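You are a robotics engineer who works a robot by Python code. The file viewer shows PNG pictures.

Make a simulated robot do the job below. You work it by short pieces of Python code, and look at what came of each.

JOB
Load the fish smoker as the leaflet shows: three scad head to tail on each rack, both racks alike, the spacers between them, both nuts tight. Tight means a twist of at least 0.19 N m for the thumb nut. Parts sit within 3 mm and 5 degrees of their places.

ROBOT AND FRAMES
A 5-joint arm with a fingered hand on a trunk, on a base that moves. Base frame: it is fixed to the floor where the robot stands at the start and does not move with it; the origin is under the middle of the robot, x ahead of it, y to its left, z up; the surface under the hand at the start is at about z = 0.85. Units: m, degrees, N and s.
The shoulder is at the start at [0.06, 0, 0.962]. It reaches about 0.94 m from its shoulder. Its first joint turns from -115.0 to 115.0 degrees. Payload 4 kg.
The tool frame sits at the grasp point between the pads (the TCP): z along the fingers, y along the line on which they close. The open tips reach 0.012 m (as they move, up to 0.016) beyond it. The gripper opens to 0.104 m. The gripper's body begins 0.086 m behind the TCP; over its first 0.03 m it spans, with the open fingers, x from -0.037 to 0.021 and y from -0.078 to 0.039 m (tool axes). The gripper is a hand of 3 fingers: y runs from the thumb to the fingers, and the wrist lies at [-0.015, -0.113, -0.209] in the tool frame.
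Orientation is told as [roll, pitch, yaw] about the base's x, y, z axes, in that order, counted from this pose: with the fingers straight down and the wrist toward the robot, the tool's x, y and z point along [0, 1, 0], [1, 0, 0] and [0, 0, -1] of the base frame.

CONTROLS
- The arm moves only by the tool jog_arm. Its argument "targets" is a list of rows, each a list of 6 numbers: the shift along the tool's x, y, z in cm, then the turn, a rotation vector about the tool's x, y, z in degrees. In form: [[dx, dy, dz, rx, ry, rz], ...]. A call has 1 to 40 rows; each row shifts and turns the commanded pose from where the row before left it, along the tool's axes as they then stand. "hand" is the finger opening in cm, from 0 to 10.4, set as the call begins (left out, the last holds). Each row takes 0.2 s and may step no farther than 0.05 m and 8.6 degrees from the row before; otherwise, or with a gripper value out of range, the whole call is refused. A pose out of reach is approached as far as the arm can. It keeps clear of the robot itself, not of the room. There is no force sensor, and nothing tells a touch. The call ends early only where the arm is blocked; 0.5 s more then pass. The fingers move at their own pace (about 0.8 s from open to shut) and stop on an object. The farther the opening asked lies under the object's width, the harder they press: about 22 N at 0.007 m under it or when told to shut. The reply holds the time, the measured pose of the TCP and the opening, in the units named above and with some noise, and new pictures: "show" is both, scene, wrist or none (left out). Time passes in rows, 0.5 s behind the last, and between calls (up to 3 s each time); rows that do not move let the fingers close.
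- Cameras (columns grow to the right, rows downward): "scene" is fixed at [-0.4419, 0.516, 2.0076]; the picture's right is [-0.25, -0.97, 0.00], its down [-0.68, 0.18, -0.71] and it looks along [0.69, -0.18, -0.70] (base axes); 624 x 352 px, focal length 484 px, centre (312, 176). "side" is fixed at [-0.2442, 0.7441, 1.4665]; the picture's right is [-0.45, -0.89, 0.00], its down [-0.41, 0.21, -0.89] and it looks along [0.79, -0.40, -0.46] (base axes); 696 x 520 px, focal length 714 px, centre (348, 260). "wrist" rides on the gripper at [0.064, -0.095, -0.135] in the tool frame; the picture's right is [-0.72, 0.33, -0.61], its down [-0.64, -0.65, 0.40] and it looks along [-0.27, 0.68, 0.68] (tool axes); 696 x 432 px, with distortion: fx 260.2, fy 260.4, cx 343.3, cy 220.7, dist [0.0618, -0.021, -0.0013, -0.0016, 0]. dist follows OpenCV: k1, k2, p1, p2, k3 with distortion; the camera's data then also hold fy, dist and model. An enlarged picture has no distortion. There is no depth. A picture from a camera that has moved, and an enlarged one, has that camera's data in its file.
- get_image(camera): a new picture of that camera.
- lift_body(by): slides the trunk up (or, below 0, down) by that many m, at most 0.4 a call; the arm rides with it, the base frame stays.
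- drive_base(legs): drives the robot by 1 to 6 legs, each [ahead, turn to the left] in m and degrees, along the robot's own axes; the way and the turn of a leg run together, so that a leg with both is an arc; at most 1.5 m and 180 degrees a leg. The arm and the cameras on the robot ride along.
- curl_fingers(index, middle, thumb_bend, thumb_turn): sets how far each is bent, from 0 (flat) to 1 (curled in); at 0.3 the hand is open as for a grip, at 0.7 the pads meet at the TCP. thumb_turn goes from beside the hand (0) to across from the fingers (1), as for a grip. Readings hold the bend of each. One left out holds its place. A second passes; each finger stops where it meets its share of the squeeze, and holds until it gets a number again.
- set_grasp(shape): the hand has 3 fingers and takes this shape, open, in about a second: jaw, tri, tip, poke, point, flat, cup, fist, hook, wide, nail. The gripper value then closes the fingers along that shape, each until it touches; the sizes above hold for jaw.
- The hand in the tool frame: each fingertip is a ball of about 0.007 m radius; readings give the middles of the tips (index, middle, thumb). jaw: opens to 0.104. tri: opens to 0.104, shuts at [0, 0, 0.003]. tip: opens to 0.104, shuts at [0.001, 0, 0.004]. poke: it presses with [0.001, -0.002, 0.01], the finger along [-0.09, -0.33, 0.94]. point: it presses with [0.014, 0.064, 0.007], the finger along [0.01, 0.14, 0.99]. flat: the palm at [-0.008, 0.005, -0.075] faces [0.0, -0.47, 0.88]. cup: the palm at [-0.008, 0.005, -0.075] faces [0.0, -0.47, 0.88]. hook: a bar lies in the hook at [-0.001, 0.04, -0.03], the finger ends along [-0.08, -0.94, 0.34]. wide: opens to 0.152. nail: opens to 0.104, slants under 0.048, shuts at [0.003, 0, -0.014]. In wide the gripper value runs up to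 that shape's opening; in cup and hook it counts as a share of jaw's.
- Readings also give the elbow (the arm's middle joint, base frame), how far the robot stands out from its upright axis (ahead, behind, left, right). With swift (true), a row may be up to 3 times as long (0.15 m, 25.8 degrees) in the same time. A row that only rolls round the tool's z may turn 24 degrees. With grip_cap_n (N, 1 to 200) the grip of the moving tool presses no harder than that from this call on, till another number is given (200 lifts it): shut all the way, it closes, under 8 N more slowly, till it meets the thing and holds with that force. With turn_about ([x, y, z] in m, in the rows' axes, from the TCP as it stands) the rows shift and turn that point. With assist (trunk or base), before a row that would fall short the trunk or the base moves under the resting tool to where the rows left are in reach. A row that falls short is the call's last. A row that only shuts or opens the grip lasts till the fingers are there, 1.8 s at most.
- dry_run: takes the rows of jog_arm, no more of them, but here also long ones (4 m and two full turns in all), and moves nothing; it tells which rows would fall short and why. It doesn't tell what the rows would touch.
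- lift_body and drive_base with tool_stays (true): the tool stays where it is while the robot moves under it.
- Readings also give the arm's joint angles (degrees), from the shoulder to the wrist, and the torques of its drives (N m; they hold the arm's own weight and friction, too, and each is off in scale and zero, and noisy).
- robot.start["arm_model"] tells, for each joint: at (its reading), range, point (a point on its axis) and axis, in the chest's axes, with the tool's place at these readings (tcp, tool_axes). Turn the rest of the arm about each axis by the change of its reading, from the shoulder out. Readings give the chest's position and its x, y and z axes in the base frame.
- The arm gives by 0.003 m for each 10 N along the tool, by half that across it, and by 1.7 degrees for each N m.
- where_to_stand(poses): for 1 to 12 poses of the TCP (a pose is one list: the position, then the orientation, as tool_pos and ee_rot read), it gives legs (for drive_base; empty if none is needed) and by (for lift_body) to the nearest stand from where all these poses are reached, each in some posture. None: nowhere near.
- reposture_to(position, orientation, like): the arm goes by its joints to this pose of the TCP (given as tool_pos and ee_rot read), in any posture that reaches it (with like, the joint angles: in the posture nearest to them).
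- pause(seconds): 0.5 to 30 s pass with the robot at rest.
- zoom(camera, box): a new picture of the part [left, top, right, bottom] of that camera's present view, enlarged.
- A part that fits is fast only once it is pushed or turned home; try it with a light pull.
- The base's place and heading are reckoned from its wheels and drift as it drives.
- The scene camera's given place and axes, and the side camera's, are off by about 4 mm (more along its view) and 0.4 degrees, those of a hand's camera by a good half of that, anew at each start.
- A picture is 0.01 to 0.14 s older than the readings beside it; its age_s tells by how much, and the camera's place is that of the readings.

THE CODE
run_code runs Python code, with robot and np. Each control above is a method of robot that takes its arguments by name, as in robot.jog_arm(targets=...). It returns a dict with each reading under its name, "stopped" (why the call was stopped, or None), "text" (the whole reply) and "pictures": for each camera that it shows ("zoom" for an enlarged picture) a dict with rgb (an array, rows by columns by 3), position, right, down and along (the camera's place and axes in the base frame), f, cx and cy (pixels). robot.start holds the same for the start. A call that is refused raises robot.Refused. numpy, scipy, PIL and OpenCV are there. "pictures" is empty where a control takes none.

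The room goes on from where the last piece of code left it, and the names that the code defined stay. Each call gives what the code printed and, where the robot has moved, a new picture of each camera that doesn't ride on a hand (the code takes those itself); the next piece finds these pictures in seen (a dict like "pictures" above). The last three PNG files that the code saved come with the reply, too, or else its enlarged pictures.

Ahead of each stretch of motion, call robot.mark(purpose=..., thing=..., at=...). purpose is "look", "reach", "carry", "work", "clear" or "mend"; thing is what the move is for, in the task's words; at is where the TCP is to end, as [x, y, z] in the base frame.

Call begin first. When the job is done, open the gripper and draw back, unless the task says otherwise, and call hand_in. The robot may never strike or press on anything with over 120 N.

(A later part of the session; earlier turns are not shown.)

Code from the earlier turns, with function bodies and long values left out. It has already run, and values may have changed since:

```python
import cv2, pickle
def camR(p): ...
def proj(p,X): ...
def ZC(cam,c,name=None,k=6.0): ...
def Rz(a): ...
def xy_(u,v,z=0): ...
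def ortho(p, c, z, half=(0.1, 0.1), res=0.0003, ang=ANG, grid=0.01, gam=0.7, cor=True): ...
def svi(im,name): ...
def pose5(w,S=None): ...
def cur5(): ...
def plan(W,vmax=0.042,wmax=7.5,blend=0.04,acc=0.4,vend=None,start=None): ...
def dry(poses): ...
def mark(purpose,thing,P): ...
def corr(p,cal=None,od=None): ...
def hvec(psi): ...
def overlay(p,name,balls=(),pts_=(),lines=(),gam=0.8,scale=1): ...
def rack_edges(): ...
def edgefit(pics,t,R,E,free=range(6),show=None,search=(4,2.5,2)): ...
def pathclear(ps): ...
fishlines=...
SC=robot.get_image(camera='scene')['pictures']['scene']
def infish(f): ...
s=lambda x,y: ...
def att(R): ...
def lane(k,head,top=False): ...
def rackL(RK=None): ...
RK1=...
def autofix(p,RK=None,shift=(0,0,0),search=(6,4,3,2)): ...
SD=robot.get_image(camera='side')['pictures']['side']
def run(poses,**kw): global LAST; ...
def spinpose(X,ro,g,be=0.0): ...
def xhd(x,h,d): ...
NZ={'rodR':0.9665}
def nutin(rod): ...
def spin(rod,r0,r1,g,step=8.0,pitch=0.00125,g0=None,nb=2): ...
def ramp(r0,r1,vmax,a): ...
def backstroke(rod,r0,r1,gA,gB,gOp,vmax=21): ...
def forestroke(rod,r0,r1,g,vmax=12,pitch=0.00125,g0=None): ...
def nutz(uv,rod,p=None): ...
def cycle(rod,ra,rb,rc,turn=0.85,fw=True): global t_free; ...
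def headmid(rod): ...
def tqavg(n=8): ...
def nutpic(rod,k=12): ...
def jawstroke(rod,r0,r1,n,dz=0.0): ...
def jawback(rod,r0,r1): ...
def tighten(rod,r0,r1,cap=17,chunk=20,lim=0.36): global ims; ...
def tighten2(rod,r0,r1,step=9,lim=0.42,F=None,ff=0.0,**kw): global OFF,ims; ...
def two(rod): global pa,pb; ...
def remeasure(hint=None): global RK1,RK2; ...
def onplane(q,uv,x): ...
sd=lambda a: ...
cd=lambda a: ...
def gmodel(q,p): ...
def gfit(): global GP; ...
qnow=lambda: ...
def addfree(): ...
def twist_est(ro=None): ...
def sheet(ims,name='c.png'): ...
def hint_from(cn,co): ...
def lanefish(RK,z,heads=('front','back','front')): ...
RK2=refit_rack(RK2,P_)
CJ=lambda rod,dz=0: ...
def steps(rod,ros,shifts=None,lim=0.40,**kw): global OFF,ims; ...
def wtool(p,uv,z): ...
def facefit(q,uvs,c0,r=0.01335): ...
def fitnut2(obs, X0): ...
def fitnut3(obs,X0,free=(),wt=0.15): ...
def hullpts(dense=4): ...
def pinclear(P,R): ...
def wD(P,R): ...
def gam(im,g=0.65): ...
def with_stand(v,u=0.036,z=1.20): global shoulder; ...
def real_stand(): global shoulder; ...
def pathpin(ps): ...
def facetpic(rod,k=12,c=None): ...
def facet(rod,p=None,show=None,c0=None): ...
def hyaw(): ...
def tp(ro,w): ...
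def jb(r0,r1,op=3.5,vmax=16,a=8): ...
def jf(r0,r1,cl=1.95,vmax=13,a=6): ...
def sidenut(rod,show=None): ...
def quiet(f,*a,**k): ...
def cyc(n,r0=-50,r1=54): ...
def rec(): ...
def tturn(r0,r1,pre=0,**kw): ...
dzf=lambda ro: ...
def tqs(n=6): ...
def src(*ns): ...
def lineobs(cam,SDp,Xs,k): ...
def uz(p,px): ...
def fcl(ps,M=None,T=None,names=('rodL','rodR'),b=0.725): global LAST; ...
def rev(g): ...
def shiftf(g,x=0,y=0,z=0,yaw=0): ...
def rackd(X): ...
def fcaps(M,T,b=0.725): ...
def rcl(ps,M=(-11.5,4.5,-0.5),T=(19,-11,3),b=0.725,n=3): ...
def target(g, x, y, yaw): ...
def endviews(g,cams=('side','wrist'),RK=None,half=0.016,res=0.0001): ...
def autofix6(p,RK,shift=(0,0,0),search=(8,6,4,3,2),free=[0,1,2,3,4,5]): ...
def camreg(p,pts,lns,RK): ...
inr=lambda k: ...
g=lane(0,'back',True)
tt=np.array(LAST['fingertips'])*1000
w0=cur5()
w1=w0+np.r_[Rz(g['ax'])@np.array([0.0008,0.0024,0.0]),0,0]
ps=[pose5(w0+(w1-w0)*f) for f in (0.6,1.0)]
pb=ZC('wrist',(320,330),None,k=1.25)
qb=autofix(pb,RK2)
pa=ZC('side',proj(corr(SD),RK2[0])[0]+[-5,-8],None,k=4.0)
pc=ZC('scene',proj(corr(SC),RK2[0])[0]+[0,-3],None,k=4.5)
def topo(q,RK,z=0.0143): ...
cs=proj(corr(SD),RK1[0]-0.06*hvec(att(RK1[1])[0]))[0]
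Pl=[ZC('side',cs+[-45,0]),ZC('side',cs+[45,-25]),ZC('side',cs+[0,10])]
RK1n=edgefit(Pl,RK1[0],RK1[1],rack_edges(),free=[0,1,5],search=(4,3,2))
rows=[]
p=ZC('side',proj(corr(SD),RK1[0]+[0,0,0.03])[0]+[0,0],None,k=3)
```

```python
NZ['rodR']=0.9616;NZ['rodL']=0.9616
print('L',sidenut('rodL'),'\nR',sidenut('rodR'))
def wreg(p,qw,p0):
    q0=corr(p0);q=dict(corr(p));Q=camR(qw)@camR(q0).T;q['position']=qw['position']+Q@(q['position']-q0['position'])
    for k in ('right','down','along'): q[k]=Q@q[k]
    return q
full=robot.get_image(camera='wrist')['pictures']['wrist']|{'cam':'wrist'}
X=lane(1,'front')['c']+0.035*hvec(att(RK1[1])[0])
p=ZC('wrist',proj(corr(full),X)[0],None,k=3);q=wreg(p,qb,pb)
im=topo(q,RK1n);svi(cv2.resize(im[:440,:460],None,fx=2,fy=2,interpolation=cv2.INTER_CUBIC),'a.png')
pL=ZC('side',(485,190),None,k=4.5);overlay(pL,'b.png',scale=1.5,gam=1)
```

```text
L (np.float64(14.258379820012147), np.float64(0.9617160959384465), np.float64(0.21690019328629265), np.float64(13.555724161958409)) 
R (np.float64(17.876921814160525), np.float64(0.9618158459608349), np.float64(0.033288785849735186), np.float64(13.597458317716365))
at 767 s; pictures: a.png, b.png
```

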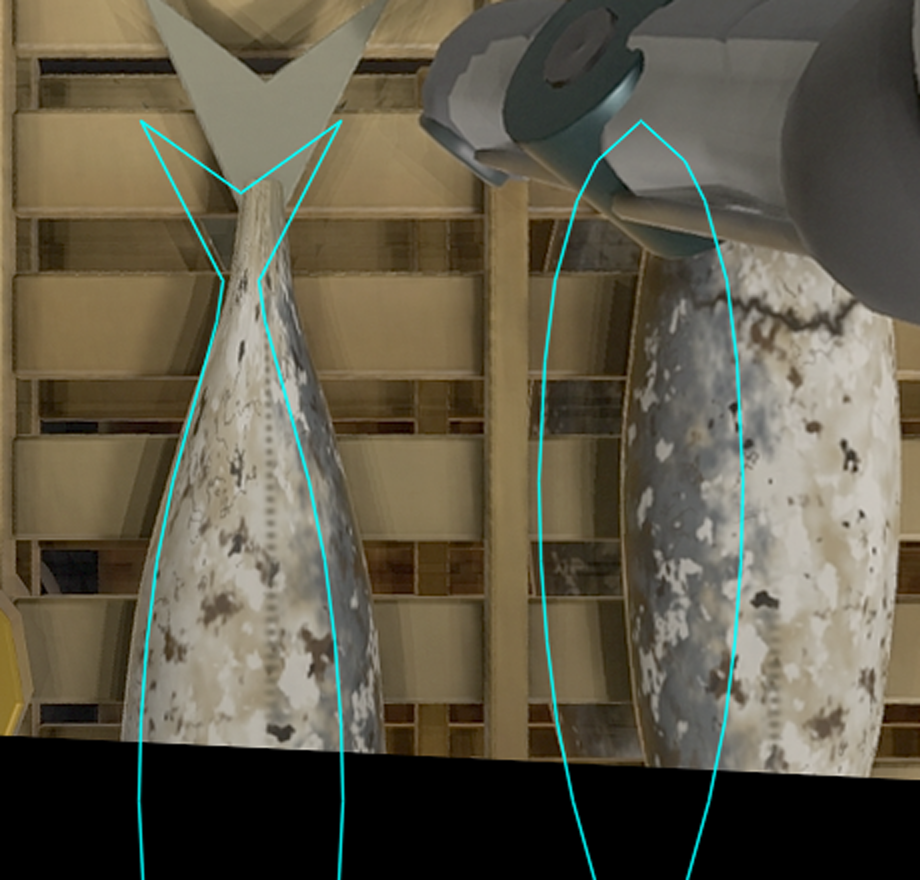

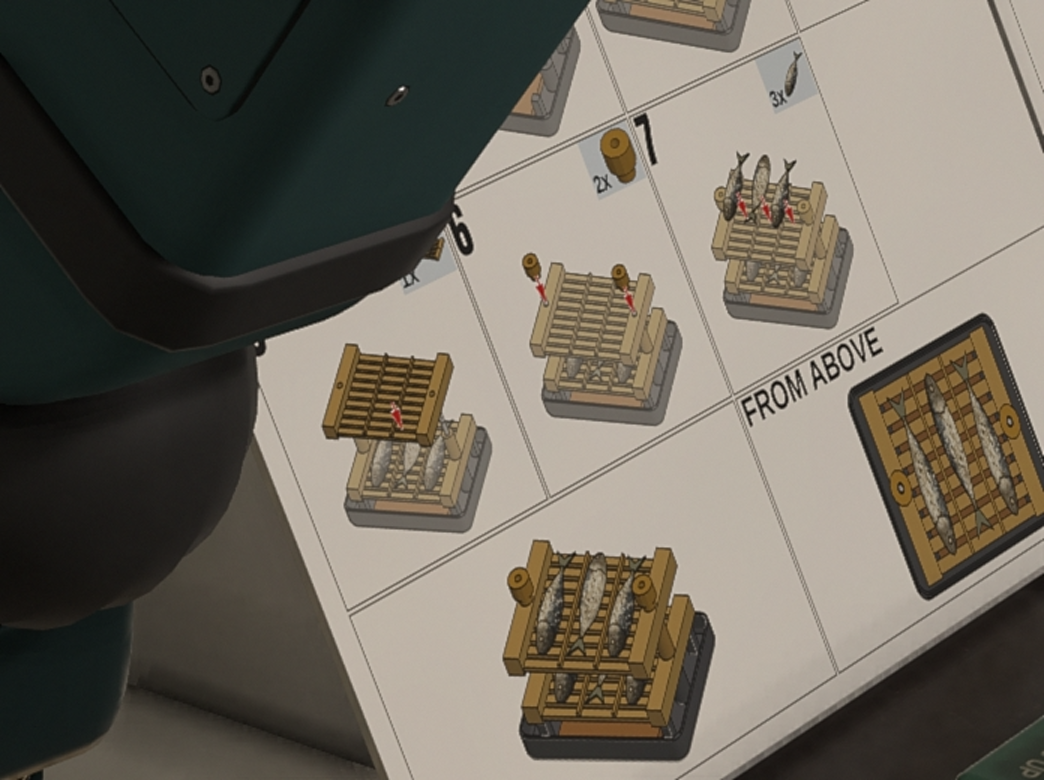

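```python
pL=ZC('side',(550,200),None,k=9);overlay(pL,'b.png',scale=1.5,gam=0.8)
```

```text
at 767 s; pictures: b.png
```

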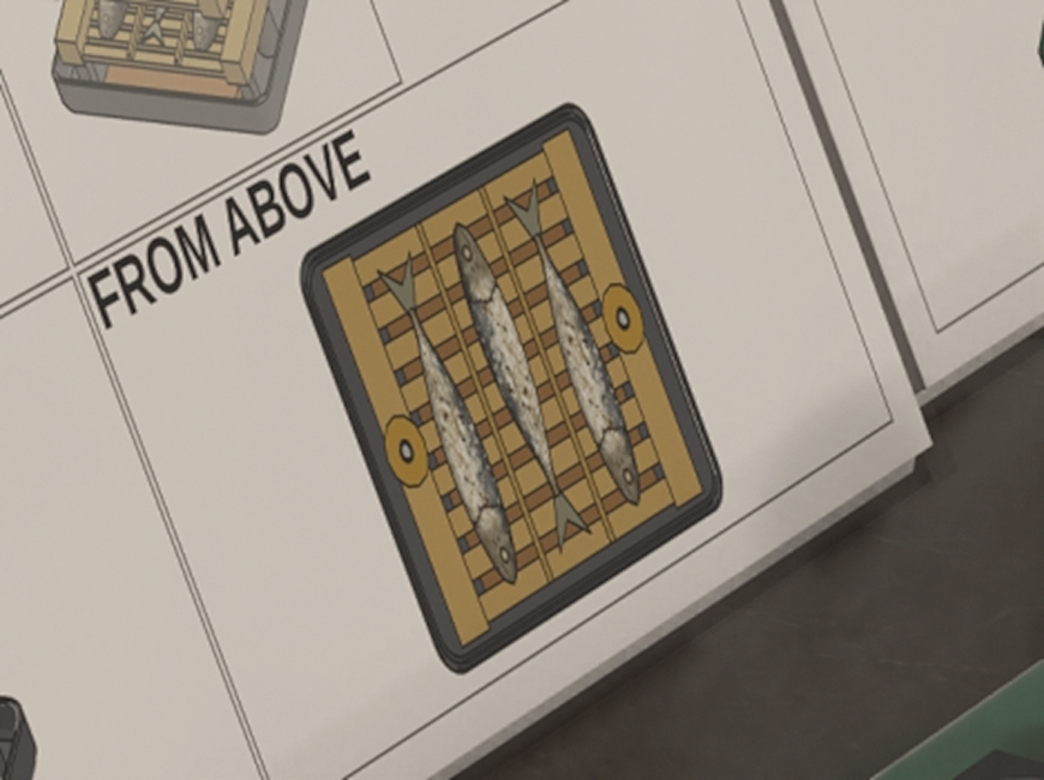

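```python
src_=np.array([s(323,272),s(568,130),s(703,496),s(462,646)],'f4');k=4
dst=np.array([[110-97.6,90-75.7],[110+97.6,90-75.7],[110+97.6,90+75.7],[110-97.6,90+75.7]],'f4')*k
im=cv2.warpPerspective(pL['rgb'],cv2.getPerspectiveTransform(src_,dst),(220*k,180*k),flags=cv2.INTER_CUBIC);im=np.ascontiguousarray((255*(im/255.)**0.7).astype(np.uint8))
for kk,h in zip((-1,0,1),('front','back','front')):
    f=dict(c=np.array([0,0.05*kk,0]),ax=180 if h=='front' else 0);L=np.array(fishlines(f)[0]+fishlines(f)[0][:1])*1000
    cv2.polylines(im,[np.round(np.c_[(110-L[:,1]),(90-L[:,0])]*k*16).astype(np.int32)],False,(0,255,255),1,cv2.LINE_AA,4)
svi(im,'a.png')
```

```text
at 767 s; pictures: a.png
```

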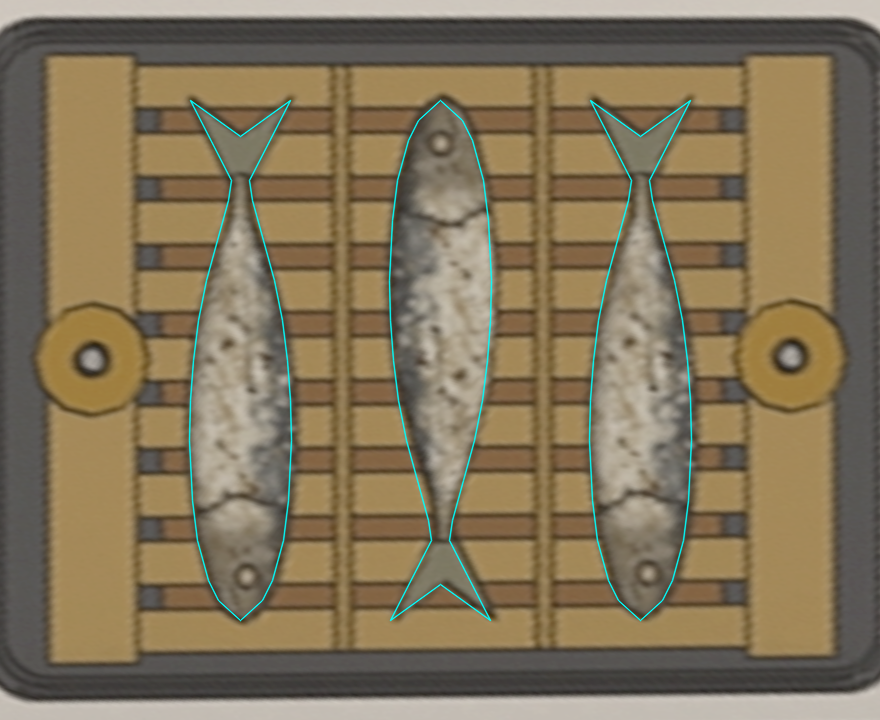

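```python
w0=cur5();wa=w0+np.r_[Rz(g['ax'])@np.array([0.001,-0.0035,0.003]),0,0];wb=wa+[0,0,0.04,0,0];wc=np.r_[xy_(0.535,0.205,1.04),28,16];wd=np.r_[xy_(0.40,0.235,1.13),35,0]
ps1=[pose5(wa)]+plan([wb,wc],vmax=0.03,blend=0.02,start=wa,acc=0.4);ps2=plan([wd],vmax=0.04,start=wc)
pathclear(ps1+ps2);print(rcl(ps1,M=tt[1],T=tt[2],b=0.69))
if dry(ps1+ps2):
    mark('clear','fish smoker',ps2[-1][0]);run(ps1) and run(ps2,hand=8.0,grip_cap_n=200)
P_=remeasure()
pa=ZC('side',proj(corr(SD),RK2[0])[0]+[-5,8],None,k=3.0);overlay(pa,'b.png',scale=1.5,gam=0.7)
pc=ZC('scene',proj(corr(SC),RK2[0])[0]+[0,-3],None,k=4.5);pb=ZC('wrist',(320,200),None,k=1.8)
svi(np.hstack([topo(corr(pc),RK2),topo(corr(ZC('side',proj(corr(SD),RK2[0])[0]+[-5,-8],None,k=4.0)),RK2)]),'a.png');overlay(pb,'c.png',scale=1.5,gam=0.7)
```

```text
clearance (0.074, 'thumb', 'rodL', 'D', 0.458, 'q6', 13) max D 0.458 q6 13 21
[('Mball', 'div', np.float64(6.8)), ('Mtip', 'div', np.float64(14.8)), ('Mmid', 'div', np.float64(14.8))]
14 rows: every row is in reach
t 768.8 stopped None | true [0.4191 0.3903 1.0431] uv [0.5353 0.2035] rpy [ 7.7  9.6 -1.1] | err mm [ 0.9 -1.3  3.1] deg [ 0.1 -0.2 -0.2]
   w 0.0488 bend [1.0, 0.69, 0.69, 0.84] tips [[0.0064, -0.0055, -0.0577], [-0.0097, 0.0088, 0.0019], [0.027, -0.0129, 0.0011]] q [100.1  21.6 116.8  13.4  16.1] tq [  0.   -12.37  -5.86  -0.35   0.09] trunk [-0.714, 0.276]
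t 770.8 stopped None | true [0.2806 0.3689 1.13  ] uv [0.399  0.2359] rpy [ 0.   1.9 14.4] | err mm [-1.3  0.4  0. ] deg [ 0.  -0.1  0.1]
   w 0.0792 bend [0.39, 0.4, 0.4, 0.99] tips [[0.0058, 0.0465, 0.004], [-0.0111, 0.0467, 0.0038], [0.0003, -0.0483, 0.0027]] q [ 97.9 -11.7 141.4  15.3  -0.1] tq [-0.15 -3.73 -6.12 -0.42  0.13] trunk [-0.714, 0.276]
edges 289 median 0.62 t [0.3942 0.3824 0.9258] yaw,far-down,left-up [19.91  0.    0.  ]
  rodL moved mm [-0.11  0.05]  rodR moved mm [-0.19  0.02]
at 771 s; pictures: scene, side, b.png, a.png, c.png
```

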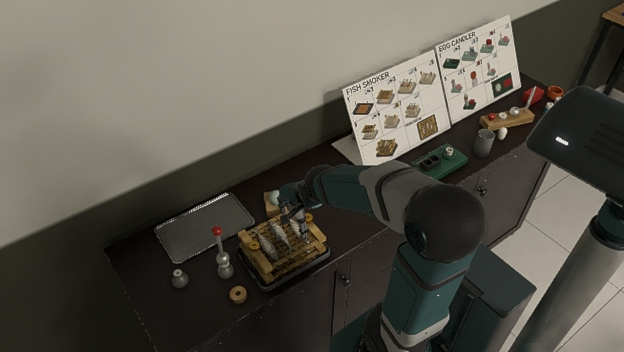

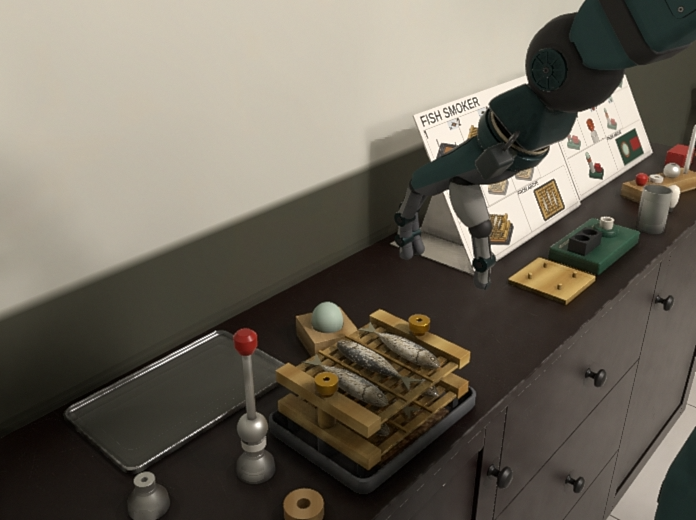

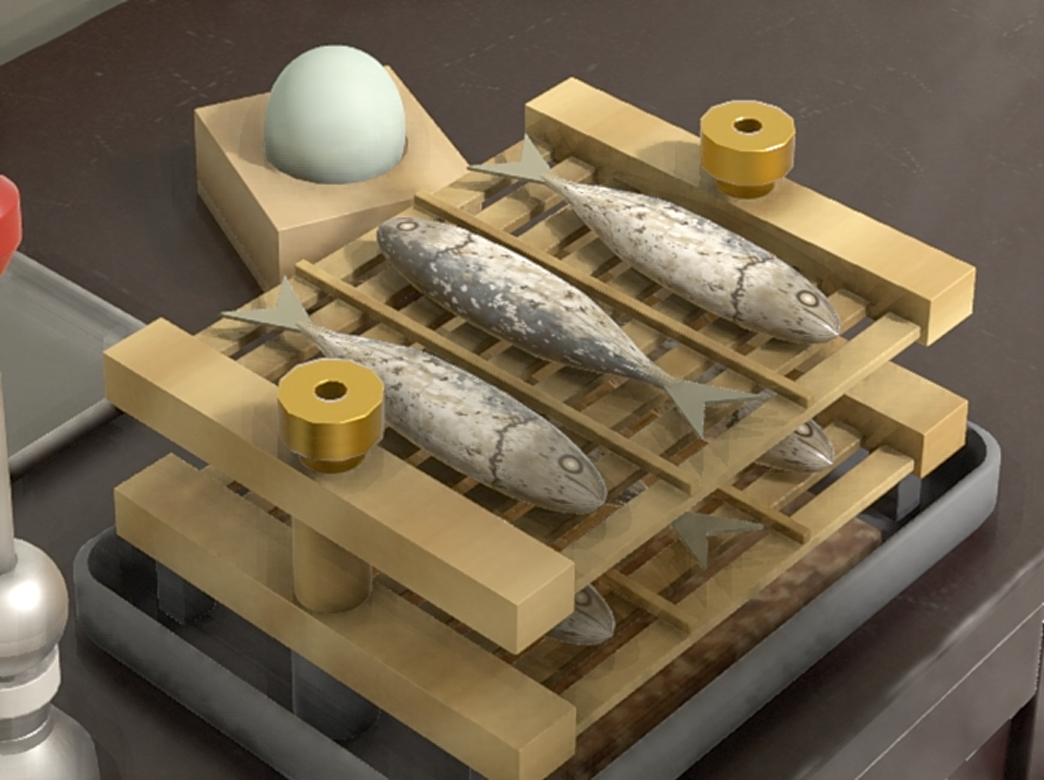

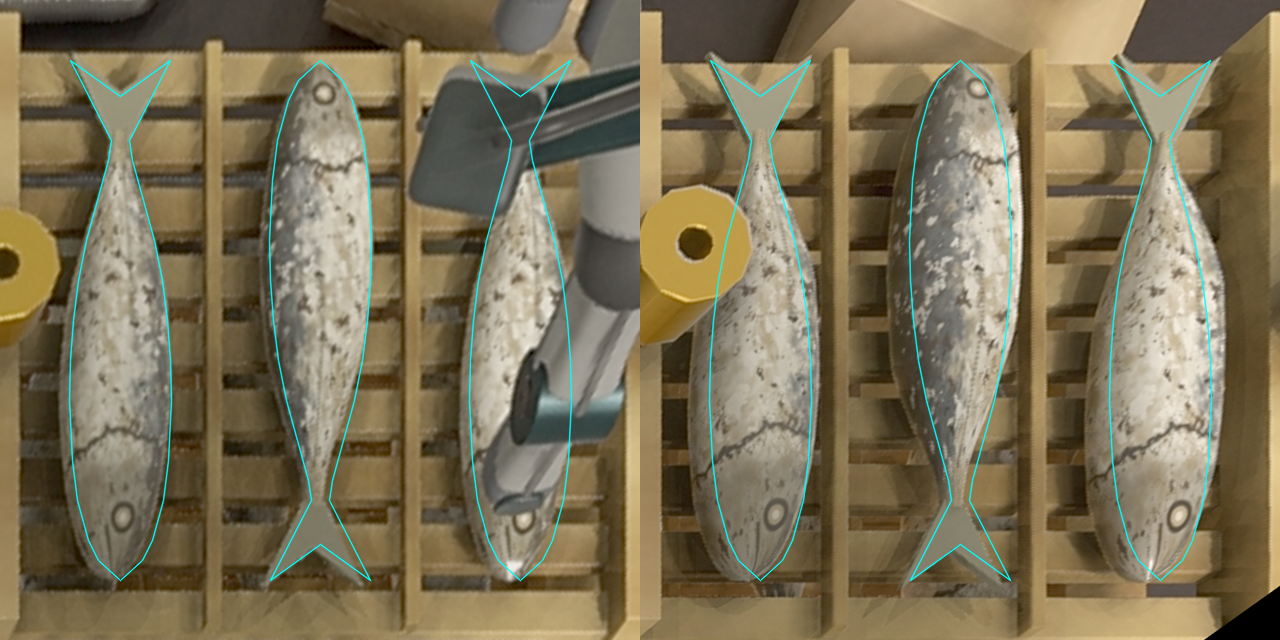

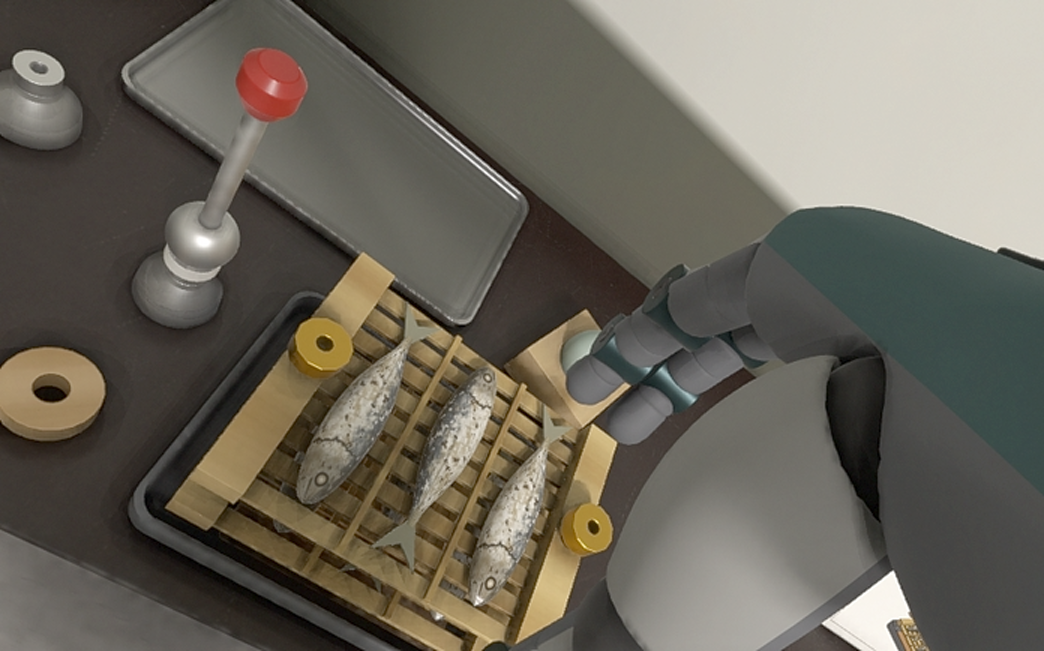

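```python
st=robot.start['pictures'];print(st.keys())
now=robot.get_image(camera='scene')['pictures']['scene']['rgb'];a=st['scene']['rgb']
cr=lambda im:cv2.resize((255*(im[70:320,140:600]/255.)**0.65).astype(np.uint8),None,fx=2.2,fy=2.2,interpolation=cv2.INTER_CUBIC)
svi(np.vstack([cr(a),cr(now)]),'a.png')
endviews(lane(0,'back',True),cams=('side','scene'))
```

```text
dict_keys(['scene', 'wrist', 'side'])
at 771 s; pictures: a.png, e.png
```

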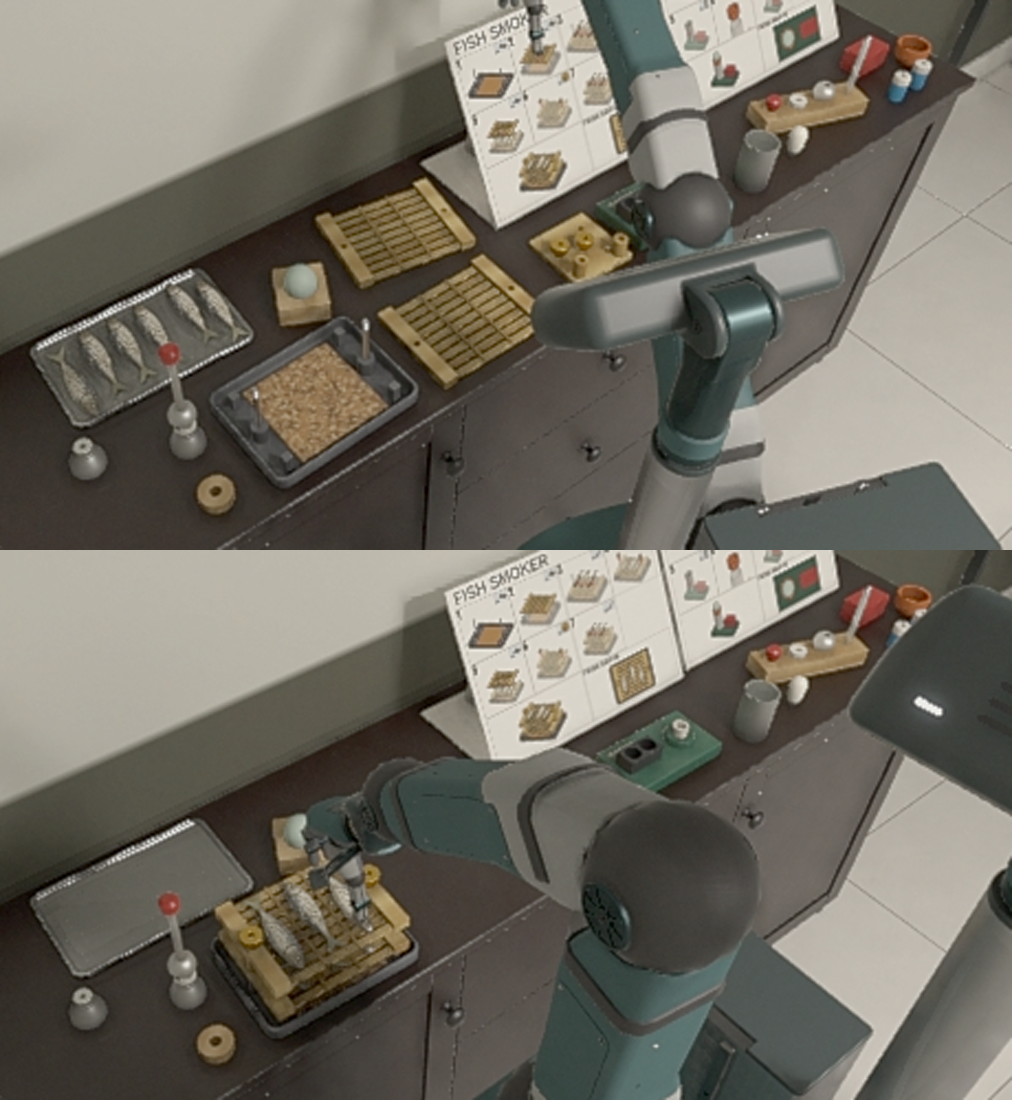

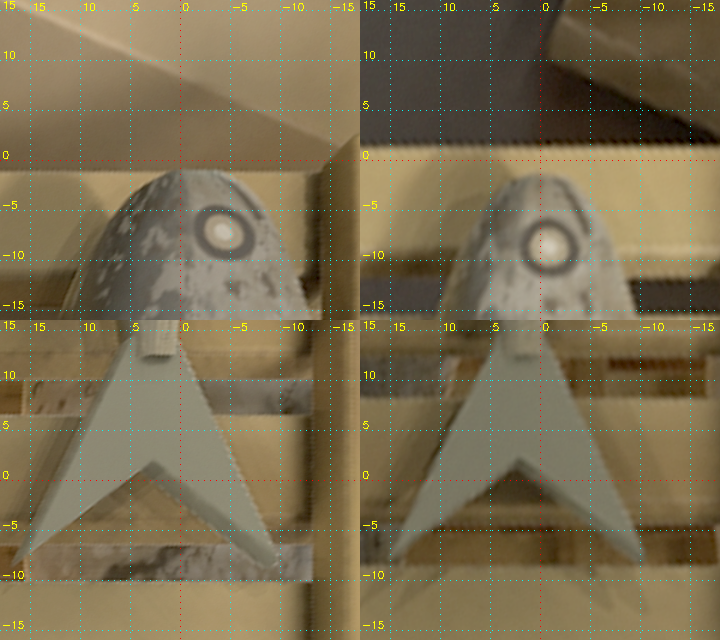

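Request:
hand_in()

```text
Handed in.
```

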